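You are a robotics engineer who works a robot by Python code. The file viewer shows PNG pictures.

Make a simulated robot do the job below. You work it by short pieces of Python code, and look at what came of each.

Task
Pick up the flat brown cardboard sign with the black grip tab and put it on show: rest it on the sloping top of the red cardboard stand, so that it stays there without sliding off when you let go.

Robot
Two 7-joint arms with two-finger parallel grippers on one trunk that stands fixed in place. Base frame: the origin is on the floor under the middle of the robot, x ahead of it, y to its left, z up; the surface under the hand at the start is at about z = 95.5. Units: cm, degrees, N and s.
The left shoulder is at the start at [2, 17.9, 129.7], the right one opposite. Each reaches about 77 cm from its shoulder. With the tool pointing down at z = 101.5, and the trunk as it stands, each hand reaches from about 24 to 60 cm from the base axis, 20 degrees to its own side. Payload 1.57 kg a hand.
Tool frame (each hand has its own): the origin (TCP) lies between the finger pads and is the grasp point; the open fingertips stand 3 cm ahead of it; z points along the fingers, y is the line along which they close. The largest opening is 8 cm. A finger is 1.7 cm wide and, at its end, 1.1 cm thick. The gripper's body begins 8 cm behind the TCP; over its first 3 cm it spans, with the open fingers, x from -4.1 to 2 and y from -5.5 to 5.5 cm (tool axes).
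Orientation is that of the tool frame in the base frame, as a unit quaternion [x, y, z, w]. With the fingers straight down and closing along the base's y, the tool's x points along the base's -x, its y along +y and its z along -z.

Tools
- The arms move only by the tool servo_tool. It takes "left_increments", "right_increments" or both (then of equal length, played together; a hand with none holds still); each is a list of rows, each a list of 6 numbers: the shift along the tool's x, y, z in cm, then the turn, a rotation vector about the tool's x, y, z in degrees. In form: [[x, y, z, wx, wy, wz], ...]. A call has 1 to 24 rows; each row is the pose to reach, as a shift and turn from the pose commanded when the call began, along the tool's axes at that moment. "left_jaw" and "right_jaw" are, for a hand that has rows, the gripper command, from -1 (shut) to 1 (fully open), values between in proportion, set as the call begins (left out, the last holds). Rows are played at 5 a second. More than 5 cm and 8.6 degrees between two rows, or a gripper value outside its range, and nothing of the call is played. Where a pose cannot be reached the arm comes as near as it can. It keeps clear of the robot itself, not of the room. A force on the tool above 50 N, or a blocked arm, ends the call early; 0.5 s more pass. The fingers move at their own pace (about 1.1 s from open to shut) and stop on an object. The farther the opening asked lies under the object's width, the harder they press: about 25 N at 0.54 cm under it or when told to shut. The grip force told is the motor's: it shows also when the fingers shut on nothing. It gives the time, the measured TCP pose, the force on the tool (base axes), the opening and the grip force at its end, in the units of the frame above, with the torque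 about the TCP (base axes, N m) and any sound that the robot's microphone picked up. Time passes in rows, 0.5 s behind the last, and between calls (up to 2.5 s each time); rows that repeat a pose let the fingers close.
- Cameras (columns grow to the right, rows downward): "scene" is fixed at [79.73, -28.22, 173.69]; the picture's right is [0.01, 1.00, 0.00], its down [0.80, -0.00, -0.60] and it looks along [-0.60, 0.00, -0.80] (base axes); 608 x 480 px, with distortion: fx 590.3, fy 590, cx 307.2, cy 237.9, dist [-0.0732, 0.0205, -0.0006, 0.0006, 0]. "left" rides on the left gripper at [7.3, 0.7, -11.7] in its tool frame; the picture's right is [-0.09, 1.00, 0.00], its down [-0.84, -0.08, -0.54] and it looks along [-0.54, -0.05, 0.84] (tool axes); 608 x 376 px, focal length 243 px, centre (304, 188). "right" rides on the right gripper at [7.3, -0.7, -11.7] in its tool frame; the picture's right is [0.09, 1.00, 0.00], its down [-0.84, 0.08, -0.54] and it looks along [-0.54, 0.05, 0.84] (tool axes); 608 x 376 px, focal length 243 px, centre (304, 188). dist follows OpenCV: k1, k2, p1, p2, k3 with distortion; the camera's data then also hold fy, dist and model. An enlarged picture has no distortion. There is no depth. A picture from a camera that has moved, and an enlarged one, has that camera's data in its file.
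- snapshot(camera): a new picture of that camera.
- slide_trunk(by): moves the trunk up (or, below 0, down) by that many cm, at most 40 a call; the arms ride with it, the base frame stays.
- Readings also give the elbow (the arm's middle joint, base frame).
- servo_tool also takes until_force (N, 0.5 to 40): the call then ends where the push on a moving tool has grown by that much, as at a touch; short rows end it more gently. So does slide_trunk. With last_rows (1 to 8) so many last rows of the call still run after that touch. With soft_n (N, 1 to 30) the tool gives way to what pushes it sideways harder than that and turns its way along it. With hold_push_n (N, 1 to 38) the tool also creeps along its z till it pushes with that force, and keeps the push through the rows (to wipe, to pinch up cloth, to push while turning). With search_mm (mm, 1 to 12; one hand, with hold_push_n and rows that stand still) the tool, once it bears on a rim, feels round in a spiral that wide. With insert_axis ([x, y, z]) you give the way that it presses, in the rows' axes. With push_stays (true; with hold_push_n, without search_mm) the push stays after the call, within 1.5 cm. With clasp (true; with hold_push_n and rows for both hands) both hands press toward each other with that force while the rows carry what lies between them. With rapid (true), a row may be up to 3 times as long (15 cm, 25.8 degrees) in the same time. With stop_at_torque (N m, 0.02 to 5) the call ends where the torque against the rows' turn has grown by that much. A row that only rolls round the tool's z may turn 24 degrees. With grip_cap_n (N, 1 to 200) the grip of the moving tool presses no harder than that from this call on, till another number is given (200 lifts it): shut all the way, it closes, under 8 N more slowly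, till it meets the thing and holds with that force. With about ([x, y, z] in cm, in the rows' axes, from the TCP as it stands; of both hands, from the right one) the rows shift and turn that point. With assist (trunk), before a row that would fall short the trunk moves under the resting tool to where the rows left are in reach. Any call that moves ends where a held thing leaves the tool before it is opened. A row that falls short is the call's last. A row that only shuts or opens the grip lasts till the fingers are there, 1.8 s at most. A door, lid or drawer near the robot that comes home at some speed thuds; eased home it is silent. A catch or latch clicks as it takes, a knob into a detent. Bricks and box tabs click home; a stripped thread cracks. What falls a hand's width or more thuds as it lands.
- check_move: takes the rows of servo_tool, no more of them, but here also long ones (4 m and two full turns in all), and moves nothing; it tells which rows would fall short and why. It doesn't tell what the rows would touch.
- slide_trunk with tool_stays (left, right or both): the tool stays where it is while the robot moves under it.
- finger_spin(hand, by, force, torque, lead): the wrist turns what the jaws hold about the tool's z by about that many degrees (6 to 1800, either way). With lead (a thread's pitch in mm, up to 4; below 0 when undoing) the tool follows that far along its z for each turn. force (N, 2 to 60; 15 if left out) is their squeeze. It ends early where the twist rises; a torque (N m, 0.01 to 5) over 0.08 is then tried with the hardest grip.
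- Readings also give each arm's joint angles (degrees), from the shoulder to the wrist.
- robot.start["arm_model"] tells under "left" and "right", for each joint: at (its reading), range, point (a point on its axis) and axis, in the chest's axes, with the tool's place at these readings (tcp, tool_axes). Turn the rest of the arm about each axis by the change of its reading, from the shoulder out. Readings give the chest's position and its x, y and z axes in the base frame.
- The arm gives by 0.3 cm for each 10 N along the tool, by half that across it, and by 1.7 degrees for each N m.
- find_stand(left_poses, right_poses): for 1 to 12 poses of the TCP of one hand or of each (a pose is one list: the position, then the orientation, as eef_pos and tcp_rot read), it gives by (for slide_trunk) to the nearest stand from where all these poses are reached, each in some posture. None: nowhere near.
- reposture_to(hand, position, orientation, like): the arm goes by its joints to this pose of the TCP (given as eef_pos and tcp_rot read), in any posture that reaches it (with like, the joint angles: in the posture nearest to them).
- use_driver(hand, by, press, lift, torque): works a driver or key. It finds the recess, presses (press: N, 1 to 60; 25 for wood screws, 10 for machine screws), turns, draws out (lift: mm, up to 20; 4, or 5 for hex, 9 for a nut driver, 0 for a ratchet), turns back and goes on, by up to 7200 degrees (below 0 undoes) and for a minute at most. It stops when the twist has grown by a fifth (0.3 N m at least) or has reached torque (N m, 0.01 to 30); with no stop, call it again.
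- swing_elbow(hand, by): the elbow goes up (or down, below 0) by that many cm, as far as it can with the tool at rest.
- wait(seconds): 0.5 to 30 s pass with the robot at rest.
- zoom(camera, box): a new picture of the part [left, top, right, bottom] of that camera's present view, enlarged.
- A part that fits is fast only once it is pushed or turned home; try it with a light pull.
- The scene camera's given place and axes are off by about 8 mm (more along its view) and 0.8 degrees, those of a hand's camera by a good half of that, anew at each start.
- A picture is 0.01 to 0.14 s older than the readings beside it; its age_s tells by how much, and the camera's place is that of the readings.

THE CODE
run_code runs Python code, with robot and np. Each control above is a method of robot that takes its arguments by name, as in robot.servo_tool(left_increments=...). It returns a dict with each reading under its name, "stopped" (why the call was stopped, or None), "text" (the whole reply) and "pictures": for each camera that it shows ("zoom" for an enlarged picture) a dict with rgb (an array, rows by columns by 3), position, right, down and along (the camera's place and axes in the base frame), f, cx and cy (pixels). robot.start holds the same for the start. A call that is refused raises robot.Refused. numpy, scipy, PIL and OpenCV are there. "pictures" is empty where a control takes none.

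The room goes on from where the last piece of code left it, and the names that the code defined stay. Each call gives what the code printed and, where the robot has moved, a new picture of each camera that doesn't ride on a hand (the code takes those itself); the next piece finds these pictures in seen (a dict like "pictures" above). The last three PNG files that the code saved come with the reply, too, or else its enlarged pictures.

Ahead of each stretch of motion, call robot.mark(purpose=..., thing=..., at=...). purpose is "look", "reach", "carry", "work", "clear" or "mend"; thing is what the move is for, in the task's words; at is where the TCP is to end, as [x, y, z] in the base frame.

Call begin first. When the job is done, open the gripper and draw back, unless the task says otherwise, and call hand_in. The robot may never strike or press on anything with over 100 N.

Request:
begin()

```text
The code runs in /workdir/runs/start0.
time: 0.0
left_eef_pos: [42.34, -5.11, 124.24]
left_tcp_rot: [-0.001, 1.0, 0.0, 0.0]
left_contact_force: [0.9, 0.3, -0.8]
left_wrist_torque: [0.02, 0.0, -0.02]
left_grip_width: 7.97
left_finger_force: 0.0
left_joint angles: [98.0, 3.2, -68.8, 70.4, 90.5, -113.0, 68.9]
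left_elbow: [30.81, 17.14, 134.94]
right_eef_pos: [37.98, -40.42, 119.96]
right_tcp_rot: [0.0, 1.0, 0.0, 0.0]
right_contact_force: [-0.5, 0.4, 0.1]
right_wrist_torque: [0.01, 0.0, -0.02]
right_grip_width: 8.0
right_finger_force: 0.1
right_joint angles: [-26.1, 120.1, 22.2, 89.0, 117.1, -83.9, 10.1]
right_elbow: [11.17, -42.73, 142.45]
trunk travel left (down, up): [-35.0, 22.0]
chest position: [-0.04, 0.02, 129.66]
chest axes: [[1.0, 0.0002, 0.0], [-0.0002, 1.0, 0.0], [0.0, 0.0, 1.0]]
at 0 s; pictures: scene
```

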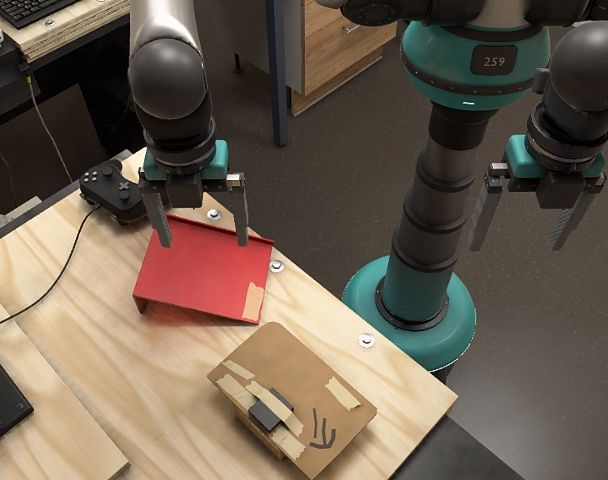

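```python
from PIL import Image
import json
def sv(p,name):
    Image.fromarray(p['rgb']).save(name)
print(robot.start.keys())
s=robot.start['pictures']['scene']
print({k:v for k,v in s.items() if k!='rgb'})
z1=robot.zoom(camera='scene',box=[190,300,400,480])
z2=robot.zoom(camera='scene',box=[110,180,310,350])
r=robot.snapshot(camera='right')
for z in (z1,z2,r):
    print(z['text'])
    for k,p in z['pictures'].items(): print(k,{a:v for a,v in p.items() if a!='rgb'}, p['rgb'].shape)
sv(z1['pictures']['zoom'],'z1.png');sv(z2['pictures']['zoom'],'z2.png');sv(r['pictures']['right'],'r0.png')
```

```text
dict_keys(['stopped', 'text', 'time', 'left_eef_pos', 'left_tcp_rot', 'left_contact_force', 'left_wrist_torque', 'left_grip_width', 'left_finger_force', 'left_joint angles', 'left_elbow', 'right_eef_pos', 'right_tcp_rot', 'right_contact_force', 'right_wrist_torque', 'right_grip_width', 'right_finger_force', 'right_joint angles', 'right_elbow', 'trunk travel left (down, up)', 'chest position', 'chest axes', 'pictures', 'arm_model'])
{'position': array([ 79.73, -28.22, 173.69]), 'right': array([0.006, 1.   , 0.   ]), 'down': array([ 0.7999, -0.0048, -0.6001]), 'along': array([-0.6001,  0.0036, -0.7999]), 'f': 590.3, 'cx': 307.2, 'cy': 237.9, 'fy': 590.0, 'dist': array([-0.0732,  0.0205, -0.0006,  0.0006,  0.    ]), 'model': 'radial', 'age_s': 0.046}
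2.61 times; it has an f, cx and cy of its own
zoom {'position': array([ 79.73, -28.22, 173.69]), 'right': array([0.006, 1.   , 0.   ]), 'down': array([ 0.7999, -0.0048, -0.6001]), 'along': array([-0.6001,  0.0036, -0.7999]), 'f': 1540.6, 'cx': 336.6, 'cy': -162.5, 'age_s': 0.046} (480, 608, 3)
2.79 times; it has an f, cx and cy of its own
zoom {'position': array([ 79.73, -28.22, 173.69]), 'right': array([0.006, 1.   , 0.   ]), 'down': array([ 0.7999, -0.0048, -0.6001]), 'along': array([-0.6001,  0.0036, -0.7999]), 'f': 1647.8, 'cx': 578.5, 'cy': 163.0, 'age_s': 0.046} (480, 608, 3)
taken
right {'position': array([ 30.78, -41.07, 131.68]), 'right': array([-9.530e-02,  9.955e-01,  8.000e-04]), 'down': array([0.8363, 0.0796, 0.5424]), 'along': array([ 0.5399,  0.0524, -0.84  ]), 'f': 243.2, 'cx': 304.0, 'cy': 188.0, 'age_s': 0.025} (376, 608, 3)
at 0 s; pictures: z1.png, z2.png, r0.png
```

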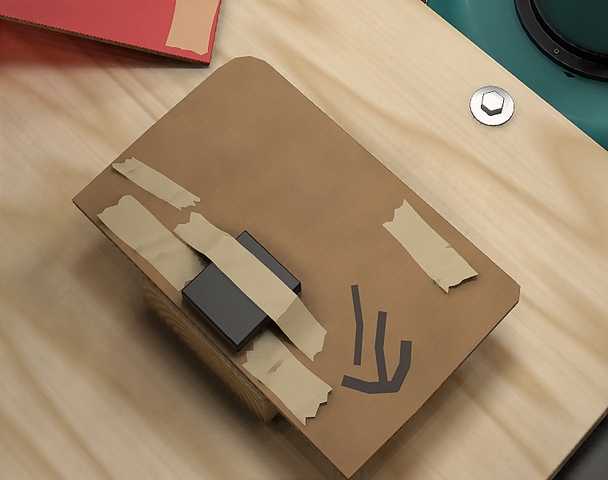

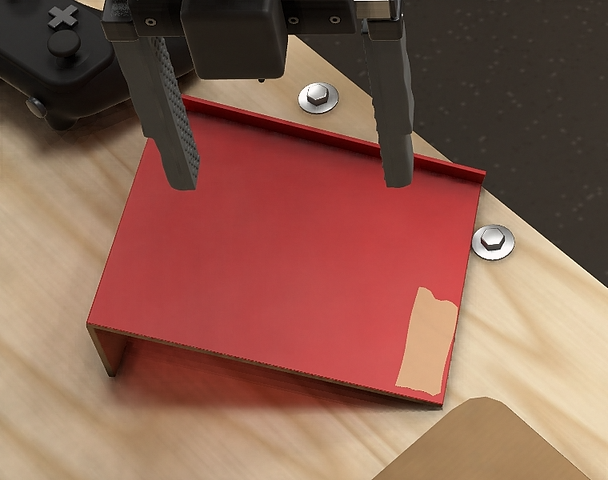

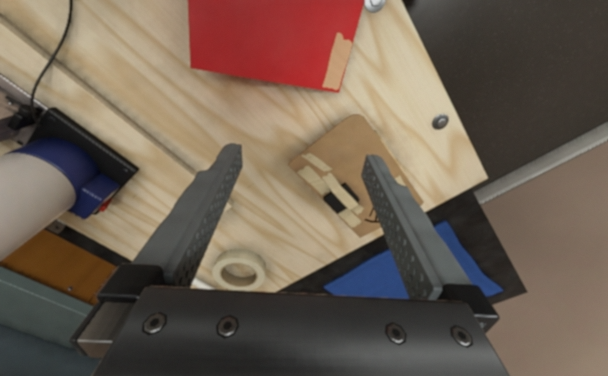

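```python
l=robot.snapshot(camera='left')
pl=l['pictures']['left']; pr=r['pictures']['right']
print({a:v for a,v in pl.items() if a!='rgb'})
sv(pl,'l0.png')
zr=robot.zoom(camera='right',box=[270,95,450,255])['pictures']['zoom']
sv(zr,'zr.png')
zr2=robot.zoom(camera='right',box=[170,0,400,140])['pictures']['zoom']
sv(zr2,'zr2.png')
print({a:v for a,v in zr.items() if a!='rgb'},zr['rgb'].shape)
print({a:v for a,v in zr2.items() if a!='rgb'},zr2['rgb'].shape)
print(robot.start['arm_model'])
```

```text
{'position': array([ 34.97,  -4.42, 135.94]), 'right': array([ 9.020e-02,  9.959e-01, -4.000e-04]), 'down': array([ 0.837 , -0.0755,  0.542 ]), 'along': array([ 0.5397, -0.0492, -0.8404]), 'f': 243.2, 'cx': 304.0, 'cy': 188.0, 'age_s': 0.036}
{'position': array([ 30.78, -41.07, 131.68]), 'right': array([-9.530e-02,  9.955e-01,  8.000e-04]), 'down': array([0.8363, 0.0796, 0.5424]), 'along': array([ 0.5399,  0.0524, -0.84  ]), 'f': 571.5, 'cx': 172.4, 'cy': 218.6, 'age_s': 0.025} (376, 608, 3)
{'position': array([ 30.78, -41.07, 131.68]), 'right': array([-9.530e-02,  9.955e-01,  8.000e-04]), 'down': array([0.8363, 0.0796, 0.5424]), 'along': array([ 0.5399,  0.0524, -0.84  ]), 'f': 642.9, 'cx': 354.2, 'cy': 497.0, 'age_s': 0.025} (376, 608, 3)
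{'left': {'at': [97.97, 3.22, -68.8, 70.4, 90.5, -113.0, 68.88], 'range': [[-66.0, 170.0], [-23.0, 147.0], [-147.0, 147.0], [2.0, 144.0], [-164.0, 164.0], [-115.0, 115.0], [-172.0, 172.0]], 'point': [[2.0, 11.32, 0.0], [2.0, 17.92, 0.0], [10.64, 18.41, 1.21], [30.8, 16.92, 5.06], [36.3, 10.58, 8.45], [42.4, -5.11, 15.59], [42.39, -5.11, 10.09]], 'axis': [[0.0, -1.0, 0.0], [-0.1386, 0.0, 0.9903], [-0.9888, -0.0562, -0.1384], [0.1494, -0.3611, -0.9205], [-0.3334, 0.858, -0.3907], [-0.9322, -0.362, 0.0003], [0.0003, 0.0002, 1.0]], 'slides': [False, False, False, False, False, False, False], 'tcp': [42.39, -5.11, -5.41], 'tool_axes': [[-1.0, -0.0018, 0.0003], [-0.0018, 1.0, -0.0002], [-0.0003, -0.0002, -1.0]]}, 'right': {'at': [-26.14, 120.13, 22.23, 88.96, 117.08, -83.92, 10.06], 'range': [[-66.0, 170.0], [-23.0, 147.0], [-147.0, 147.0], [2.0, 144.0], [-164.0, 164.0], [-115.0, 115.0], [-172.0, 172.0]], 'point': [[2.0, -11.32, 0.0], [2.0, -17.92, 0.0], [3.93, -25.48, 3.94], [11.2, -42.57, 12.8], [20.2, -43.53, 13.17], [38.09, -40.35, 11.23], [38.09, -40.35, 5.73]], 'axis': [[0.0, -1.0, 0.0], [-0.8977, 0.0, 0.4406], [0.2211, -0.8649, 0.4506], [0.0131, 0.4646, 0.8854], [0.979, 0.1741, -0.1058], [0.1751, -0.9845, 0.0], [0.0, 0.0, -1.0]], 'slides': [False, False, False, False, False, False, False], 'tcp': [38.09, -40.35, -9.77], 'tool_axes': [[-1.0, -0.0005, 0.0], [-0.0005, 1.0, 0.0], [0.0, 0.0, -1.0]]}}
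at 0 s; pictures: l0.png, zr.png, zr2.png
```

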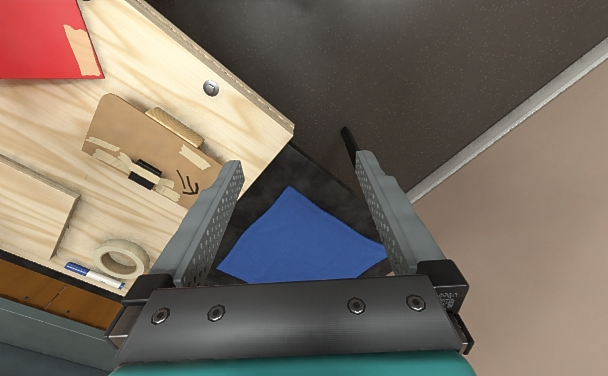

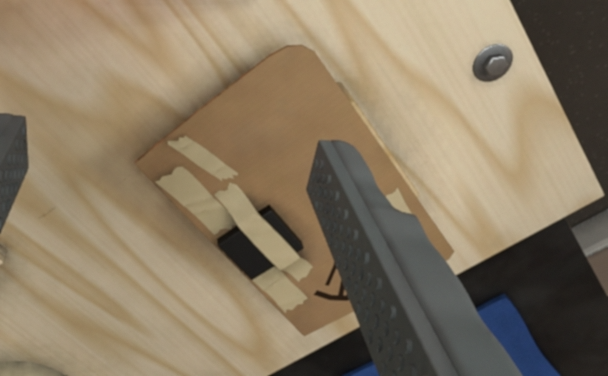

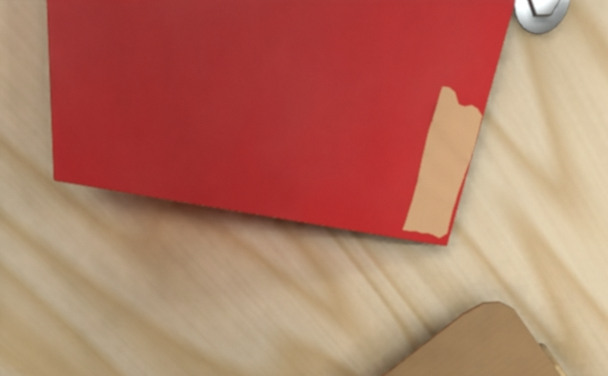

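```python
zl=robot.zoom(camera='left',box=[70,80,250,220])['pictures']['zoom']
sv(zl,'zl.png')
zl2=robot.zoom(camera='left',box=[0,0,160,110])['pictures']['zoom']
sv(zl2,'zl2.png')
z3=robot.zoom(camera='scene',box=[225,365,325,465])['pictures']['zoom']
sv(z3,'z3.png')
for z in (zl,zl2,z3): print({a:v for a,v in z.items() if a!='rgb'},z['rgb'].shape)
```

```text
{'position': array([ 34.97,  -4.42, 135.94]), 'right': array([ 9.020e-02,  9.959e-01, -4.000e-04]), 'down': array([ 0.837 , -0.0755,  0.542 ]), 'along': array([ 0.5397, -0.0492, -0.8404]), 'f': 653.2, 'cx': 690.7, 'cy': 290.1, 'age_s': 0.036} (376, 608, 3)
{'position': array([ 34.97,  -4.42, 135.94]), 'right': array([ 9.020e-02,  9.959e-01, -4.000e-04]), 'down': array([ 0.837 , -0.0755,  0.542 ]), 'along': array([ 0.5397, -0.0492, -0.8404]), 'f': 831.3, 'cx': 1039.1, 'cy': 642.6, 'age_s': 0.036} (376, 608, 3)
{'position': array([ 79.73, -28.22, 173.69]), 'right': array([0.006, 1.   , 0.   ]), 'down': array([ 0.7999, -0.0048, -0.6001]), 'along': array([-0.6001,  0.0036, -0.7999]), 'f': 2764.8, 'cx': 456.9, 'cy': -598.0, 'age_s': 0.046} (480, 608, 3)
at 0 s; pictures: zl.png, zl2.png, z3.png
```

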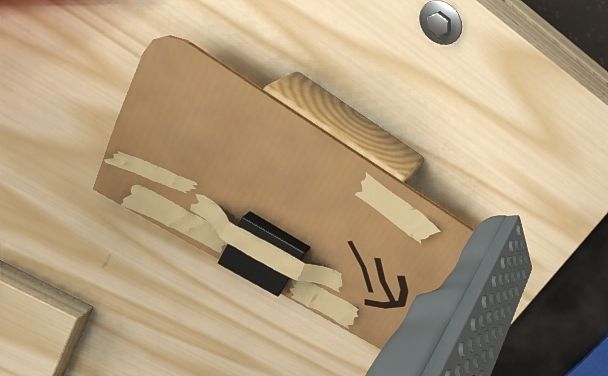

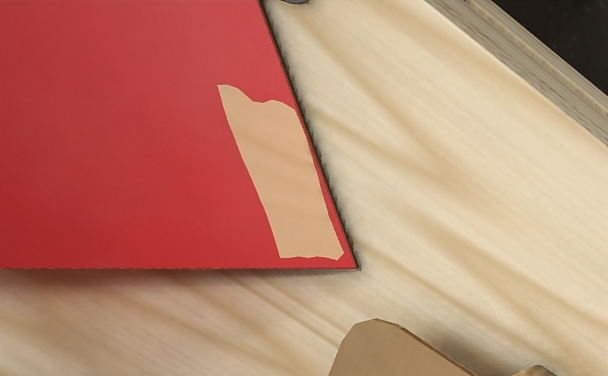

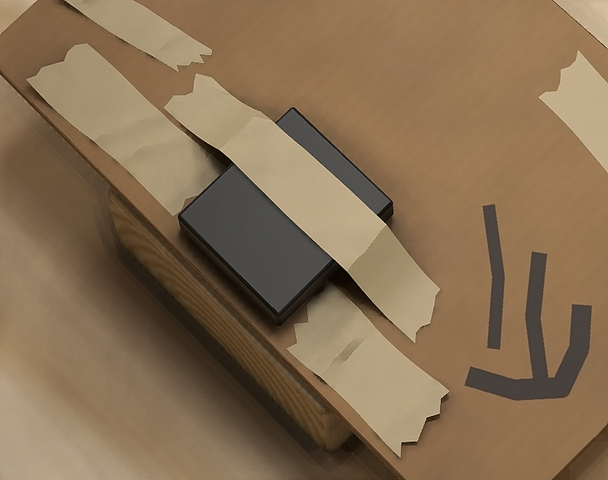

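```python
Z1=z1['pictures']['zoom'];Z2=z2['pictures']['zoom']
def ray(p,u,v):
    d=np.array(p['along'])+np.array(p['right'])*(u-p['cx'])/p['f']+np.array(p['down'])*(v-p['cy'])/p['f']
    return np.array(p['position'],float), d/np.linalg.norm(d)
def tri(obs):
    A=np.zeros((3,3));b=np.zeros(3)
    R=[ray(*o) for o in obs]
    for o,d in R:
        M=np.eye(3)-np.outer(d,d);A+=M;b+=M@o
    x=np.linalg.solve(A,b)
    return x,[round(float(np.linalg.norm(np.cross(x-o,d))),2) for o,d in R]
def onz(p,u,v,z):
    o,d=ray(p,u,v);return o+d*(z-o[2])/d[2]
def proj(p,x):
    q=np.array(x)-p['position'];w=q@p['along']
    return np.array([p['cx']+p['f']*(q@p['right'])/w,p['cy']+p['f']*(q@p['down'])/w])
F={'A':[(Z1,73,201),(zr,137,160),(zl,93,188)],
'B':[(Z1,247,57),(zr,297,45),(zl,167,36)],
'C':[(Z1,520,295),(zr,453,254)],
'D':[(Z1,349,478),(zr,304,334)],
'tapeA':[(Z1,112,165),(zr,168,143),(zl,105,160)],
'arrowtop':[(Z1,355,286),(zl,351,242)],
'arrowL':[(Z1,343,381),(zr,316,294),(zl,365,302)],
'tapeC':[(Z1,447,293),(zl,420,243)],
'T1':[(Z1,245,231),(zr,268,206),(zl,248,211)],
'T2':[(Z1,300,284),(zr,301,243),(zl,309,246)],
'T3':[(Z1,238,346),(zr,251,279),(zl,279,296)],
'T4':[(Z1,182,291),(zr,217,241),(zl,218,262)],
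'bolt':[(Z1,492,103),(zr,494,64),(zl,440,22)],
'SFL':[(Z2,87,322),(zr2,54,180)],
'SFR':[(Z2,443,404),(zr2,448,245),(zl2,357,268)],
'Stape':[(Z2,418,287),(zr2,442,86),(zl2,218,85)],
'Stape2':[(Z2,396,385),(zr2,403,229),(zl2,279,257)],
}
for k,o in F.items():
    x,e=tri(o);print(k,x.round(2),e)
```

```text
A [ 47.44 -41.56  99.71] [0.14, 0.25, 0.3]
B [ 39.42 -32.94  99.58] [0.37, 0.32, 0.49]
C [ 52.41 -19.18  99.62] [0.16, 0.16]
D [ 60.92 -27.76  99.58] [0.23, 0.23]
tapeA [ 45.77 -39.66 100.08] [0.24, 0.23, 0.3]
arrowtop [ 52.25 -27.08 100.57] [0.1, 0.1]
arrowL [ 56.72 -27.96 100.11] [0.21, 0.25, 0.22]
tapeC [ 52.64 -22.7  100.76] [0.02, 0.02]
T1 [ 49.52 -32.74 100.27] [0.31, 0.31, 0.35]
T2 [ 52.21 -29.99 100.27] [0.28, 0.3, 0.29]
T3 [ 55.31 -32.95 100.74] [0.26, 0.32, 0.29]
T4 [ 52.54 -35.75 100.58] [0.24, 0.33, 0.35]
bolt [ 40.46 -19.47  96.19] [0.33, 0.4, 0.55]
SFL [ 35.48 -53.24 101.43] [0.15, 0.15]
SFR [ 37.74 -35.22  96.03] [0.29, 0.32, 0.51]
Stape [ 30.8  -36.83  96.56] [0.34, 0.3, 0.57]
Stape2 [ 37.01 -37.74  96.82] [0.29, 0.31, 0.46]
at 0 s; pictures: none, as the robot has not moved
```

```python
zt=robot.zoom(camera='left',box=[110,145,190,200])['pictures']['zoom']; sv(zt,'zt.png')
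zs1=robot.zoom(camera='scene',box=[215,215,315,335])['pictures']['zoom']; sv(zs1,'zs1.png')
zs2=robot.zoom(camera='scene',box=[110,200,210,330])['pictures']['zoom']; sv(zs2,'zs2.png')
for z in (zt,zs1,zs2): print({a:v for a,v in z.items() if a in('f','cx','cy')},z['rgb'].shape)
```

```text
{'f': 1662.6, 'cx': 1356.8, 'cy': 294.0} (376, 608, 3)
{'f': 2349.7, 'cx': 472.7, 'cy': 91.4} (480, 608, 3)
{'f': 2156.9, 'cx': 846.1, 'cy': 139.6} (480, 608, 3)
at 0 s; pictures: zt.png, zs1.png, zs2.png
```

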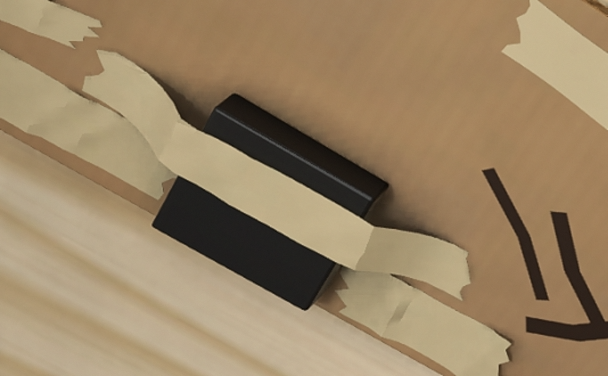

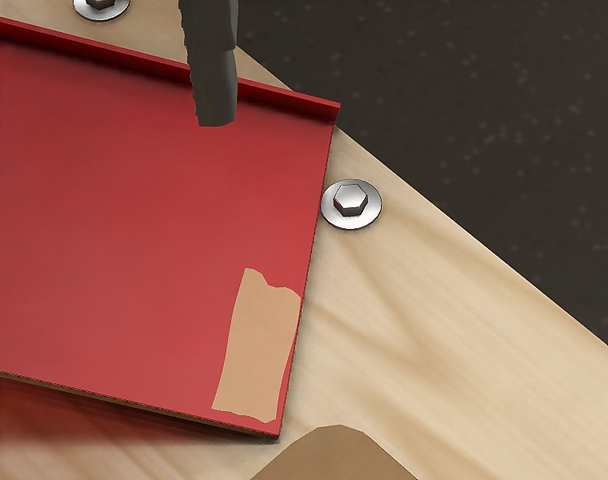

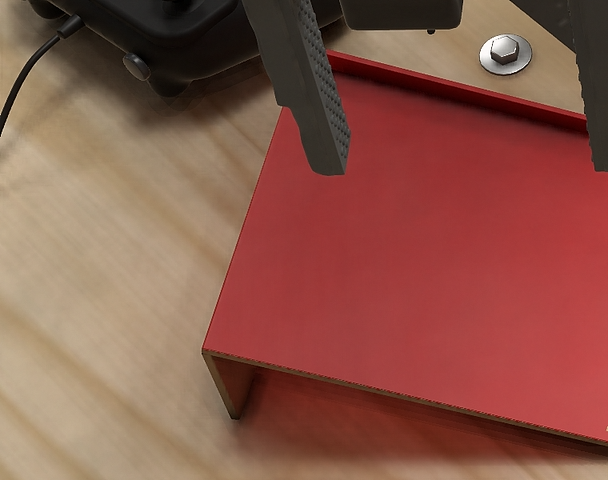

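```python
from scipy.optimize import least_squares
from scipy.spatial.transform import Rotation as Rot
for p in (Z1,Z2,z3,zs1,zs2): p['cam']='s'
for p in (zr,zr2): p['cam']='r'
for p in (zl,zl2,zt): p['cam']='l'
F={'A':[(Z1,73,201),(zr,137,160),(zl,93,188)],
'C':[(Z1,520,287),(zr,454,251)],
'D':[(Z1,349,478),(zr,304,334)],
'B':[(Z1,247,56),(zr,300,44),(zl,171,36)],
'tapeA':[(Z1,112,165),(zr,168,143),(zl,105,160)],
'tapeA2':[(z3,178,70),(zt,80,47)],
'arrowtop':[(z3,489,205),(zt,488,169)],
'arrowtop2':[(z3,539,253),(zt,559,212)],
'arrowbot':[(z3,494,349),(zt,542,299)],
'arrowL':[(z3,468,376),(zr,316,294),(zt,527,324)],
'tapeC':[(Z1,447,293),(zl,420,243)],
'tapeC2':[(z3,539,97),(zt,501,50)],
'T1':[(z3,292,108),(zt,215,109)],
'T2':[(z3,393,202),(zt,374,199)],
'T3':[(z3,279,316),(zr,251,279),(zt,307,310)],
'T4':[(z3,178,216),(zr,217,241),(zt,152,225)],
'tapeT':[(z3,388,226),(zt,373,227)],
'tapeT2':[(z3,351,271),(zt,358,269)],
'bolt':[(Z1,492,101),(zr,496,64),(zl,438,24)],
'SFL':[(zs2,202,349),(zr2,54,180)],
'SFR':[(zs1,279,436),(zr2,448,245),(zl2,357,268)],
'Stape':[(zs1,246,268),(zr2,442,86),(zl2,218,85)],
'Stape2':[(zs1,212,408),(zr2,403,229),(zl2,279,257)],
}
sig={'s':(0.6,0.5),'r':(0.3,0.3),'l':(0.3,0.3)}
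def adj(p,c):
    q=dict(p);R=Rot.from_rotvec(np.radians(c[3:])).as_matrix()
    q['position']=p['position']+c[:3]
    for k in('right','down','along'): q[k]=R@p[k]
    return q
def BA(F,cams,extra=None):
    names=list(F)
    x0=np.concatenate([np.zeros(6*len(cams))]+[tri(F[k])[0] for k in names])
    def unpack(x):
        C={c:x[6*i:6*i+6] for i,c in enumerate(cams)}
        P={k:x[6*len(cams)+3*i:6*len(cams)+3*i+3] for i,k in enumerate(names)}
        return C,P
    def res(x):
        C,P=unpack(x);r=[]
        for c in cams: r+=list(C[c][:3]/sig[c][0])+list(C[c][3:]/sig[c][1])
        for k in names:
            for p,u,v in F[k]:
                r+=list((proj(adj(p,C[p['cam']]),P[k])-[u,v])/1.5)
        if extra: r+=extra(C,P)
        return np.array(r)
    s=least_squares(res,x0,loss='soft_l1',f_scale=2)
    return unpack(s.x)+(s,)
def ex(C,P):
    zs=[P[k][2] for k in('A','B','C','D','arrowtop','arrowtop2','arrowbot','arrowL')]
    return list((np.array(zs)-np.mean(zs))/0.1)+[(P['SFR'][2]-95.85)/0.3]
C,P,s=BA(F,['s','r','l'],ex)
for c in C: print(c,C[c].round(2))
for k in P: print(k,P[k].round(2),[ (proj(adj(p,C[p['cam']]),P[k])-[u,v]).round(1).tolist() for p,u,v in F[k]])
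```

```text
s [ 0.25 -0.38 -0.44 -0.33 -0.08 -0.61]
r [ 0.27  0.03 -0.18 -0.05 -0.15 -0.31]
l [-0.36  0.06  0.3  -0.17  0.39  0.44]
A [ 47.6  -41.88  99.62] [[0.2, -1.5], [-1.7, 0.9], [1.4, 0.0]]
C [ 52.58 -19.59  99.63] [[0.1, -0.1], [-0.1, 0.1]]
D [ 61.32 -28.17  99.6 ] [[-0.2, -0.2], [0.3, 0.6]]
B [ 39.56 -33.1   99.51] [[1.9, 1.3], [0.9, 0.2], [-4.3, 0.2]]
tapeA [ 45.92 -39.96  99.97] [[0.4, 0.2], [0.1, -1.6], [-0.4, 1.5]]
tapeA2 [ 48.34 -36.29  99.67] [[2.2, 2.3], [-1.9, -0.7]]
arrowtop [ 52.35 -27.7   99.68] [[-0.2, 0.2], [0.2, -0.2]]
arrowtop2 [ 53.7  -26.37  99.66] [[0.2, 0.3], [-0.2, -0.3]]
arrowbot [ 56.23 -27.68  99.66] [[-0.9, -0.4], [0.9, 0.2]]
arrowL [ 56.95 -28.35  99.7 ] [[0.3, 0.1], [-0.9, -2.5], [0.1, 0.4]]
tapeC [ 52.84 -23.21  99.74] [[-0.4, -0.2], [0.5, 0.2]]
tapeC2 [ 49.26 -26.23  99.67] [[-0.4, -0.3], [0.3, 0.1]]
T1 [ 49.83 -33.07 100.55] [[0.2, 0.2], [-0.2, -0.1]]
T2 [ 52.53 -30.29 100.52] [[0.3, 0.3], [-0.3, -0.1]]
T3 [ 55.56 -33.31 100.52] [[-0.0, 0.3], [0.7, -0.1], [-0.3, -0.1]]
T4 [ 52.8 -36.1 100.5] [[-0.3, -0.0], [0.1, 2.5], [0.1, -0.8]]
tapeT [ 53.23 -30.46 100.7 ] [[-1.3, -1.0], [1.2, 0.5]]
tapeT2 [ 54.42 -31.42 100.61] [[-0.2, -0.1], [0.2, 0.1]]
bolt [ 40.64 -19.74  96.01] [[0.5, -0.1], [-0.5, 0.6], [-0.2, -0.6]]
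SFL [ 35.76 -53.41 101.23] [[-0.7, -0.2], [0.7, -0.1]]
SFR [ 37.89 -35.51  95.85] [[0.6, -0.2], [-0.9, -0.0], [0.0, 0.1]]
Stape [ 30.93 -37.    96.54] [[-0.4, -0.1], [0.3, -0.0], [0.2, 0.1]]
Stape2 [ 37.14 -38.    96.73] [[-0.6, -0.6], [0.3, -0.5], [0.6, 0.7]]
at 0 s; pictures: none, as the robot has not moved
```

```python
def A_(p): return adj(p,C[p['cam']])
u=P['SFR']-P['SFL'];Ls=np.linalg.norm(u);u/=Ls
w=np.cross([0,0,1],u);w/=np.linalg.norm(w)   # toward the lip
n=np.cross(u,w);print('u',u,'w',w,'n',n,Ls,np.degrees(np.arcsin(-u[2])),np.degrees(np.arctan2(u[1],u[0])))
def onplane(p,uu,vv,p0,n,h=0):
    o,d=ray(p,uu,vv);return o+d*((p0+h*n-o)@n)/(d@n)
for nm,p,a,b,h in [('lipR bottom',zs1,335,121,0),('lipR top',zs1,339,108,1),('right edge',zs1,303,300,0),('left edge',zs2,282,108,0),('lip bottom L',zs2,335,70,0),('lip bot mid',zs1,100,63,0)]:
    x=onplane(A_(p),a,b,P['SFL'],n,h);print(nm,x.round(2),((x-P['SFL'])@np.array([u,w,n]).T).round(2))
print('leg foot',onz(A_(zs2),234,418,95.5))
for nm,p,a,b in [('blk1',zl,297,72),('blk2',zl,424,160),('blk3',z3,330,452),('blk4',z3,118,240)]:
    print(nm,onz(A_(p),a,b,95.5).round(2))
e1=P['D']-P['A'];print(np.linalg.norm(e1),np.degrees(np.arctan2(e1[1],e1[0])));e1[2]=0;e1/=np.linalg.norm(e1);e2=np.cross([0,0,1],e1)
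for k in ['A','B','C','D','T1','T2','T3','T4']: print(k,((P[k]-P['A'])@np.array([e1,e2,[0,0,1]]).T).round(2))
for nm,p,a,b in [('blk1',zl,297,72),('blk2',zl,424,160),('blk3',z3,330,452),('blk4',z3,118,240)]:
    print(nm,((onz(A_(p),a,b,95.5)-P['A'])@np.array([e1,e2,[0,0,1]]).T).round(2))
for a,b in [(268,62),(506,273),(219,70),(520,300)]:
    print(((onz(A_(Z1),a,b,99.62)-P['A'])@np.array([e1,e2,[0,0,1]]).T).round(2))
```

```text
u [ 0.11328657  0.95157852 -0.28576996] w [-0.99298786  0.1182164   0.        ] n [0.0337827  0.2837661  0.95829825] 18.802372717027886 16.604878399746603 83.21082275168942
lipR bottom [ 23.47 -33.73  95.83] [18.88 14.54  0.  ]
lipR top [ 23.53 -33.51  96.81] [18.81 14.49  1.  ]
right edge [ 32.   -34.8   95.85] [18.81  5.93  0.  ]
left edge [ 23.93 -51.93 101.21] [ 0.07 11.93 -0.  ]
lip bottom L [ 21.54 -50.08 100.74] [ 1.69 14.51  0.  ]
lip bot mid [ 22.43 -43.01  98.62] [ 9.12 14.47 -0.  ]
leg foot [ 35.59562086 -53.49519832  95.5       ]
blk1 [ 42.75 -29.34  95.5 ]
blk2 [ 48.91 -23.29  95.5 ]
blk3 [ 57.62 -32.16  95.5 ]
blk4 [ 51.6  -38.29  95.5 ]
19.399968122340315 44.987222190103196
A [0. 0. 0.]
B [ 0.52 11.9  -0.11]
C [1.928e+01 1.224e+01 1.000e-02]
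D [19.4  -0.   -0.02]
T1 [7.81 4.65 0.93]
T2 [11.69  4.71  0.89]
T3 [11.69  0.43  0.9 ]
T4 [7.77 0.41 0.88]
blk1 [ 5.44 12.3  -4.12]
blk2 [14.07 12.22 -4.12]
blk3 [13.96 -0.21 -4.12]
blk4 [ 5.37 -0.29 -4.12]
[ 1.52 12.37 -0.  ]
[18.33 12.31 -0.  ]
[-0.03 10.21 -0.  ]
[19.69 11.74 -0.  ]
at 0 s; pictures: none, as the robot has not moved
```

```python
def Rm(q): return Rot.from_quat(q).as_matrix()
def pose(rd): return np.array(rd['right_eef_pos'],float),Rm(rd['right_tcp_rot'])
def rel(p0,R0,p,R): return list(R0.T@(p-p0))+list(np.degrees(Rot.from_matrix(R0.T@R).as_rotvec()))
def frame(y,z):
    y=np.array(y,float);z=np.array(z,float);z/=np.linalg.norm(z);y-=z*(y@z);y/=np.linalg.norm(y)
    return np.column_stack([np.cross(y,z),y,z])
tab=np.mean([P[k] for k in('T1','T2','T3','T4')],axis=0)
Rg=frame(e2,[0,0,-1]);pg=np.array([tab[0],tab[1],102.8])
Rp=frame(w,-n)
pp=P['SFL']+u*(Ls/2-1.0)+w*(1.1+2.55)+n*(3.15+0.3)
print(tab,pp)
p0,R0=pose(robot.start)
rows=[rel(p0,R0,pg+[0,0,6],Rg),rel(p0,R0,pg,Rg),rel(p0,R0,pg+[0,0,7],Rg),rel(p0,R0,pp+n*5,Rp),rel(p0,R0,pp,Rp),rel(p0,R0,pp+n*12,Rp)]
print(np.round(rows,1))
print(robot.check_move(right_increments=[[float(a) for a in r] for r in rows])['text'])
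```

```text
[ 52.68068903 -33.18903387 100.52288673] [ 33.20515653 -44.00185011 102.13244693]
[[-14.7   7.2  11.2   0.    0.  -45. ]
 [-14.7   7.2  17.2   0.    0.  -45. ]
 [-14.7   7.2  10.2   0.    0.  -45. ]
 [  4.6  -2.2  13.   12.1  13.6 -82.6]
 [  4.8  -3.6  17.8  12.1  13.6 -82.6]
 [  4.4  -0.2   6.3  12.1  13.6 -82.6]]
right hand would fall short: row 1, 2, 3 (row 1: joint 1, 2 at its end (1 is at the shoulder); short by 1.0 cm and 2.0 degrees; another posture of the arm reaches the last pose; with assist the robot looks for a place from which the rows are in reach)
at 0 s; pictures: scene
```

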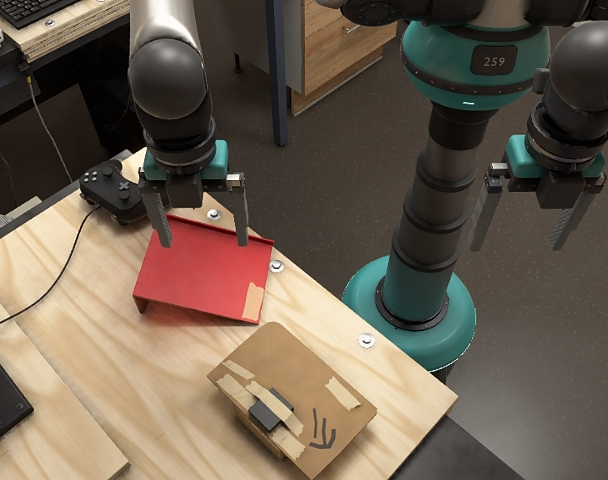

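```python
am=robot.start['arm_model']['right']
def fk(q,chest):
    T=np.eye(4)
    for i in range(7):
        a=np.array(am['axis'][i]);a/=np.linalg.norm(a);pt=np.array(am['point'][i])
        R=Rot.from_rotvec(a*np.radians(q[i]-am['at'][i])).as_matrix()
        M=np.eye(4);M[:3,:3]=R;M[:3,3]=pt-R@pt;T=T@M
    return T[:3,:3]@am['tcp']+T[:3,3]+chest, T[:3,:3]@np.array(am['tool_axes']).T
lo,hi=np.array(am['range']).T
def ik(p,R,chest,q0,marg=8):
    def res(q):
        a,b=fk(q,chest);return np.r_[(a-p)*10,np.degrees(Rot.from_matrix(b.T@R).as_rotvec())*5,(q-q0)*0.01]
    s=least_squares(res,np.clip(q0,lo+marg+.1,hi-marg-.1),bounds=(lo+marg,hi-marg));a,b=fk(s.x,chest)
    return s.x,np.linalg.norm(a-p)
q0=np.array(am['at'])
for dz in (0,-4,-8,-10,-12,-15):
    ch=np.array([-0.04,0.02,129.66+dz]);q=q0
    print('dz',dz)
    for p,R in [(pg+[0,0,6],Rg),(pg,Rg),(pg+[0,0,7],Rg),(pp+n*5,Rp),(pp,Rp),(pp+n*12,Rp)]:
        q,e=ik(p,R,ch,q,marg=4);print('  ',q.round(0),round(e,2))
def P7(p,R): return [float(a) for a in list(p)+list(Rot.from_matrix(R).as_quat())]
print(robot.find_stand(right_poses=[P7(pg+[0,0,6],Rg),P7(pg,Rg),P7(pp,Rp)])['text'])
print(robot.check_move(right_increments=[[float(a) for a in r] for r in rows[:2]])['text'])
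```

```text
dz 0
   [-62. 143.  32.  64. 130. -65. -38.] 1.82
   [-62. 143.  23.  72. 133. -52. -37.] 3.61
   [-62. 143.  33.  63. 130. -67. -38.] 1.61
   [-30. 128.  -2. 109.  99. -57. -54.] 0.0
   [-39. 127.  -1. 105.  95. -51. -52.] 0.0
   [-20. 131.   0. 110. 107. -66. -57.] 0.0
dz -4
   [-62. 143.  38.  59. 127. -74. -38.] 1.12
   [-62. 143.  29.  67. 131. -61. -38.] 2.31
   [-62. 143.  40.  58. 127. -76. -38.] 1.0
   [-37. 104.  32. 109.  85. -90. -56.] 0.0
   [-43. 103.  29. 107.  81. -82. -56.] 0.0
   [-31. 108.  36. 109.  92. -98. -56.] 0.0
dz -8
   [-62. 143.  46.  54. 123. -82. -39.] 0.79
   [-62. 143.  35.  61. 129. -70. -38.] 1.42
   [-62. 143.  48.  53. 122. -84. -39.] 0.76
   [ -43.  102.   47.  108.   85. -100.  -58.] 0.0
   [-47. 100.  44. 107.  81. -93. -59.] 0.0
   [ -37.  107.   51.  106.   93. -108.  -57.] 0.0
dz -10
   [-62. 143.  50.  52. 121. -86. -39.] 0.75
   [-62. 143.  38.  59. 127. -74. -38.] 1.12
   [-62. 143.  52.  51. 119. -88. -39.] 0.77
   [ -44.  102.   52.  107.   86. -104.  -59.] 0.0
   [-48.  99.  49. 107.  81. -97. -60.] 0.0
   [ -38.  108.   56.  104.   93. -111.  -58.] 0.0
dz -12
   [-62. 143.  54.  50. 118. -90. -39.] 0.81
   [-62. 143.  42.  56. 126. -78. -39.] 0.91
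   [-62. 143.  57.  49. 116. -92. -39.] 0.86
   [ -45.  102.   57.  106.   87. -107.  -60.] 0.0
   [ -50.   99.   54.  107.   82. -101.  -61.] 0.0
   [ -32.  111.   50.  102.   96. -111.  -60.] 0.0
dz -15
   [-62. 143.  61.  47. 113. -96. -39.] 1.04
   [-62. 143.  48.  53. 122. -84. -39.] 0.76
   [-62. 143.  64.  46. 111. -98. -39.] 1.17
   [ -43.  104.   59.  103.   89. -111.  -62.] 0.0
   [ -47.  100.   56.  105.   84. -105.  -62.] 0.0
   [ -25.  115.   44.   98.  100. -111.  -62.] 0.0
by: 0.0
right hand would fall short: row 1, 2 (row 1: joint 1, 2 at its end (1 is at the shoulder); short by 1.0 cm and 2.0 degrees; another posture of the arm reaches the last pose; with assist the robot looks for a place from which the rows are in reach)
at 0 s; pictures: scene
```

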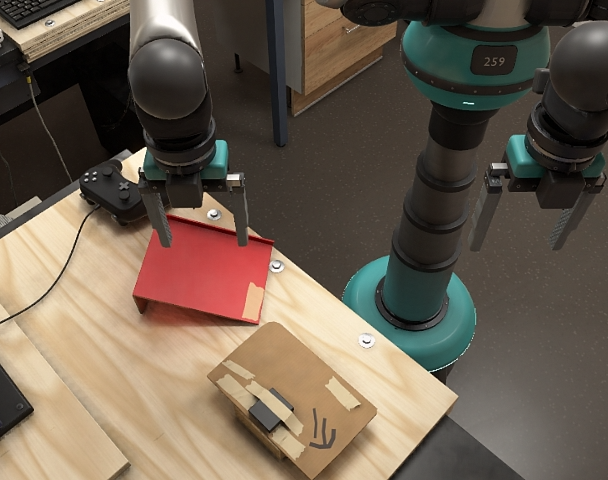

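```python
ch=np.array([-0.04,0.02,129.66])
rng=np.random.default_rng(0)
sols=[]
ppre=pg+[0,0,7]
for i in range(150):
    qs=rng.uniform(lo+10,hi-10)
    q,e=ik(ppre,Rg,ch,qs,marg=10)
    if e<0.05:
        path=np.array([fk(q0+(q-q0)*t,ch)[0] for t in np.linspace(0,1,21)])
        tilt=max(np.degrees(np.arccos(-fk(q0+(q-q0)*t,ch)[1][2,2])) for t in np.linspace(0,1,21))
        d=(ppre-p0);d/=np.linalg.norm(d)
        dev=np.linalg.norm(np.cross(path-p0,d),axis=1).max()
        sols.append((dev,q,path[:,2].min(),tilt,np.abs(q-q0).max()))
sols.sort(key=lambda s:s[0])
for s_ in sols[:25]: print(round(s_[0],1),s_[1].round(0),round(s_[2],1),round(s_[3]),round(s_[4]))
for dz in (-6,-8,-10,-12,-14):
  for m in (0,1,2):
    print(dz,m,[round(ik(p,Rg,ch+[0,0,dz],q0,marg=m)[1],2) for p in (pg+[0,0,5],pg)])
```

```text
18.2 [ 84.  40. -73.  51.  78. -97. -36.] 101.7 19 110
18.2 [ 85.  41. -76.  51.  80. -96. -36.] 101.5 19 111
18.2 [ 92.  41. -91.  51.  91. -91. -35.] 100.6 23 118
18.3 [ 93.  41. -94.  51.  93. -90. -35.] 100.5 23 119
18.5 [  75.   37.  -51.   51.   61. -105.  -39.] 102.6 14 102
18.5 [  75.   37.  -51.   51.   61. -105.  -39.] 102.6 14 102
18.5 [  75.   37.  -51.   51.   61. -105.  -39.] 102.6 14 102
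18.5 [  75.   37.  -51.   51.   61. -105.  -39.] 102.6 14 102
18.5 [  75.   37.  -51.   51.   61. -105.  -39.] 102.6 14 102
18.5 [  75.   37.  -51.   51.   61. -105.  -39.] 102.6 14 102
18.5 [  75.   37.  -51.   51.   61. -105.  -39.] 102.6 14 102
18.5 [  75.   37.  -51.   51.   61. -105.  -39.] 102.6 14 102
18.5 [  75.   37.  -51.   51.   61. -105.  -39.] 102.6 14 102
18.5 [  75.   37.  -51.   51.   61. -105.  -39.] 102.6 14 102
18.5 [  75.   37.  -51.   51.   61. -105.  -39.] 102.6 14 102
18.5 [  75.   37.  -51.   51.   61. -105.  -39.] 102.6 14 102
18.5 [  75.   37.  -51.   51.   61. -105.  -39.] 102.6 14 102
18.5 [  75.   37.  -51.   51.   61. -105.  -39.] 102.6 14 102
18.5 [  75.   37.  -51.   51.   61. -105.  -39.] 102.6 15 102
18.5 [  75.   37.  -51.   51.   61. -105.  -39.] 102.6 15 102
18.5 [  75.   37.  -51.   51.   61. -105.  -39.] 102.6 14 102
18.5 [  75.   37.  -51.   51.   61. -105.  -39.] 102.6 15 102
18.5 [  75.   37.  -51.   51.   61. -105.  -39.] 102.6 14 102
18.5 [  75.   37.  -51.   51.   61. -105.  -39.] 102.6 15 102
18.6 [  99.   40. -109.   51.  104.  -85.  -36.] 99.4 27 131
-6 0 [np.float64(0.0), np.float64(0.55)]
-6 1 [np.float64(0.14), np.float64(0.85)]
-6 2 [np.float64(0.41), np.float64(1.16)]
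-8 0 [np.float64(0.0), np.float64(0.21)]
-8 1 [np.float64(0.01), np.float64(0.5)]
-8 2 [np.float64(0.27), np.float64(0.79)]
-10 0 [np.float64(0.0), np.float64(0.0)]
-10 1 [np.float64(0.0), np.float64(0.23)]
-10 2 [np.float64(0.22), np.float64(0.52)]
-12 0 [np.float64(0.0), np.float64(0.0)]
-12 1 [np.float64(0.02), np.float64(0.06)]
-12 2 [np.float64(0.26), np.float64(0.33)]
-14 0 [np.float64(0.0), np.float64(0.0)]
-14 1 [np.float64(0.15), np.float64(0.0)]
-14 2 [np.float64(0.38), np.float64(0.24)]
at 0 s; pictures: none, as the robot has not moved
```

```python
def lean(R,deg): return R@Rot.from_rotvec([0,np.radians(deg),0]).as_matrix()
print(lean(Rg,-8)[:,2],e1)
tip=np.array([tab[0],tab[1],99.85])
def maxmarg(p,R,ch):
    best=-1
    for m in range(0,16,1):
        if ik(p,R,ch,q0,marg=m)[1]<0.03: best=m
        else: break
    return best
for dz in (0,-4,-7,-10):
    for L in (4,6,8,10,12):
        R=lean(Rg,-L);p=tip-3*R[:,2]
        print(dz,L,[maxmarg(x,R,ch+[0,0,dz]) for x in (p+[0,0,5],p)])
for L in (6,8,10,12):
    R=lean(Rg,-L);p=tip-3*R[:,2]
    rr=[rel(p0,R0,p+[0,0,6],R),rel(p0,R0,p-[0,0,.4],R)]
    print(L,robot.check_move(right_increments=[[float(a) for a in r] for r in rr])['text'])
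```

```text
[ 0.09843219  0.09838829 -0.99026807] [0.70726446 0.70694907 0.        ]
0 4 [-1, -1]
0 6 [1, -1]
0 8 [2, -1]
0 10 [3, -1]
0 12 [4, -1]
-4 4 [2, -1]
-4 6 [3, 0]
-4 8 [4, 1]
-4 10 [6, 2]
-4 12 [7, 3]
-7 4 [3, 1]
-7 6 [4, 2]
-7 8 [6, 3]
-7 10 [7, 4]
-7 12 [8, 5]
-10 4 [4, 2]
-10 6 [5, 4]
-10 8 [6, 5]
-10 10 [8, 6]
-10 12 [9, 7]
6 right hand would fall short: row 2 (row 2: joint 1, 2 at its end (1 is at the shoulder); short by 4.0 cm and 0.0 degrees; another posture of the arm reaches the last pose; with assist the robot looks for a place from which the rows are in reach)
8 right hand would fall short: row 2 (row 2: joint 1, 2 at its end (1 is at the shoulder); short by 2.8 cm and 0.0 degrees; another posture of the arm reaches the last pose; with assist the robot looks for a place from which the rows are in reach)
10 right hand would fall short: row 2 (row 2: joint 1, 2 at its end (1 is at the shoulder); short by 1.8 cm and 0.0 degrees; another posture of the arm reaches the last pose; with assist the robot looks for a place from which the rows are in reach)
12 right hand would fall short: row 2 (row 2: joint 1, 2 at its end (1 is at the shoulder); short by 1.0 cm and 0.0 degrees; another posture of the arm reaches the last pose; with assist the robot looks for a place from which the rows are in reach)
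at 0 s; pictures: scene
```

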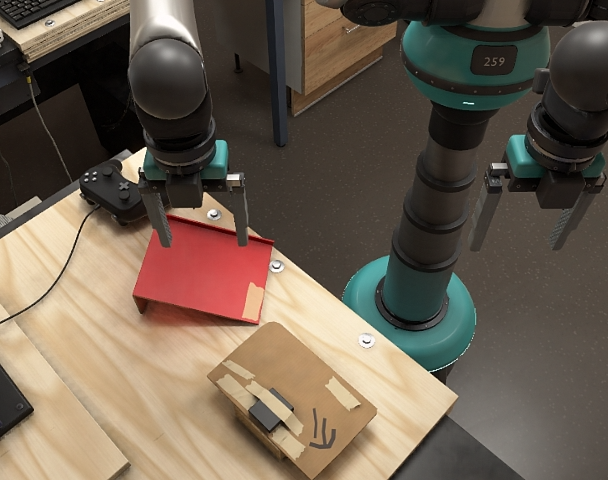

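```python
from scipy.spatial.transform import Slerp
def smooth(t): return t*t*(3-2*t)
def rows_to(pa,Ra,pb,Rb,N,arc=None):
    rv=Rot.from_matrix(Ra.T@Rb).as_rotvec();out=[]
    for i in range(1,N+1):
        s=smooth(i/N);p=pa+(pb-pa)*s
        if arc is not None: p=p+np.array(arc)*4*s*(1-s)
        out.append([float(a) for a in rel(pa,Ra,p,Ra@Rot.from_rotvec(rv*s).as_matrix())])
    return out
def show(rd):
    print({k:rd[k] for k in rd if k.startswith('right') or k in('stopped','time','chest position')})
RG=lean(Rg,-6);PG=tip-3*RG[:,2]
robot.mark(purpose='reach',thing='black grip tab of the brown cardboard sign',at=[float(a) for a in PG])
rd=robot.slide_trunk(by=-10);show(rd)
r1=robot.snapshot(camera='right')['pictures']['right'];sv(r1,'r1.png')
pa,Ra=pose(rd)
rws=rows_to(pa,Ra,PG+[0,0,4],RG,10,arc=[0,0,0.5])
ck=robot.check_move(right_increments=rws+[[float(a) for a in rel(pa,Ra,PG-[0,0,.4],RG)]]);print(ck['text'])
if 'short' not in ck['text']:
    rd=robot.servo_tool(right_increments=rws,right_jaw=0.8);print(rd['text'])
    r2=robot.snapshot(camera='right')['pictures']['right'];sv(r2,'r2.png')
```

```text
{'stopped': None, 'time': 1.8, 'right_eef_pos': [38.07, -40.34, 110.02], 'right_tcp_rot': [-0.001, 1.0, 0.0, 0.001], 'right_contact_force': [0.2, 0.1, -0.2], 'right_wrist_torque': [-0.04, -0.02, -0.01], 'right_grip_width': 8.0, 'right_finger_force': 0.1, 'right_joint angles': [-26.1, 120.1, 22.2, 89.0, 117.0, -83.9, 10.1], 'right_elbow': [11.19, -42.77, 132.45], 'chest position': [-0.04, 0.08, 119.83]}
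every row is in reach
time: 4.3
left_eef_pos: [42.43, -5.06, 114.31]
left_tcp_rot: [-0.001, 1.0, 0.0, 0.0]
left_contact_force: [-0.2, 0.1, 0.5]
left_wrist_torque: [0.04, -0.01, 0.0]
left_grip_width: 7.97
left_finger_force: 0.2
left_joint angles: [97.7, 3.2, -68.5, 70.4, 90.2, -113.1, 68.9]
left_elbow: [30.96, 16.9, 124.64]
right_eef_pos: [52.52, -33.44, 106.9]
right_tcp_rot: [-0.381, 0.923, 0.02, 0.047]
right_contact_force: [1.4, -0.3, 0.6]
right_wrist_torque: [0.0, -0.02, -0.01]
right_grip_width: 7.2
right_finger_force: 0.0
right_joint angles: [-61.1, 141.5, 43.2, 54.2, 128.3, -78.3, -41.5]
right_elbow: [24.07, -34.23, 129.85]
right joints allow a turn about the tool's z of: [210.0, -130.0]
trunk travel left (down, up): [-25.0, 32.0]
chest position: [-0.02, 0.07, 119.83]
chest axes: [[1.0, 0.0, 0.0], [0.0, 1.0, 0.0], [0.0, 0.0, 1.0]]
at 4 s; pictures: scene, r1.png, r2.png
```

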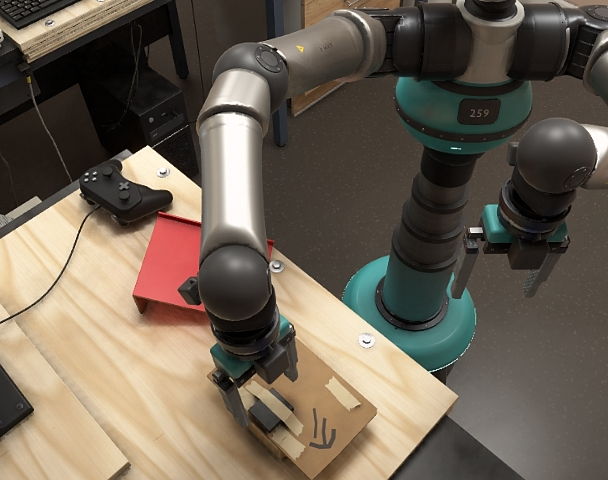

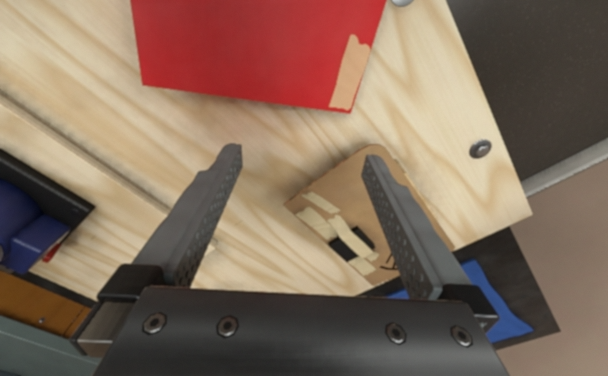

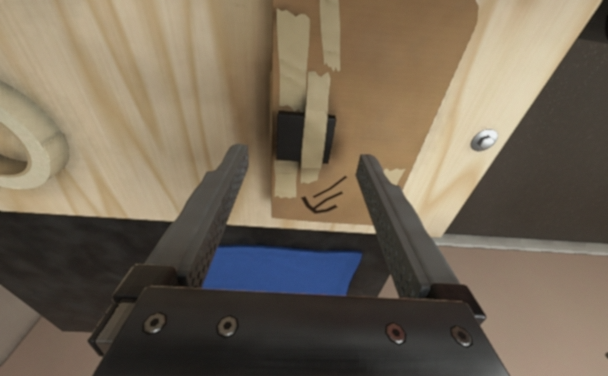

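```python
zg=robot.zoom(camera='right',box=[220,85,390,225])['pictures']['zoom'];zg['cam']='r';r2['cam']='r';r1['cam']='r'
from PIL import ImageDraw
def draw(p,pts,name,scale=2):
    im=Image.fromarray(p['rgb']).resize((p['rgb'].shape[1]*scale,p['rgb'].shape[0]*scale),Image.LANCZOS);d=ImageDraw.Draw(im)
    for k,x in pts.items():
        a,b=(proj(p,x)+0.5)*scale;d.ellipse([a-2,b-2,a+2,b+2],outline=(0,255,0));d.text((a+4,b),k,fill=(0,255,255))
    im.save(name)
pc,Rc=pose(rd)
pts={k:P[k] for k in('T1','T2','T3','T4','D','arrowtop','arrowtop2','arrowbot','arrowL','tapeC2','tapeA2')}
for sy in(-1,1):
    for sx in(-1,1): pts[f'f{sy}{sx}']=pc+Rc@[sx*0.85,sy*3.6,3]
draw(zg,pts,'zg.png')
zsc=robot.zoom(camera='scene',box=[200,335,330,455])['pictures']['zoom'];zsc['cam']='s'
draw(A_(zsc),pts,'zsc.png')
```

```text
at 4 s; pictures: zg.png, zsc.png
```

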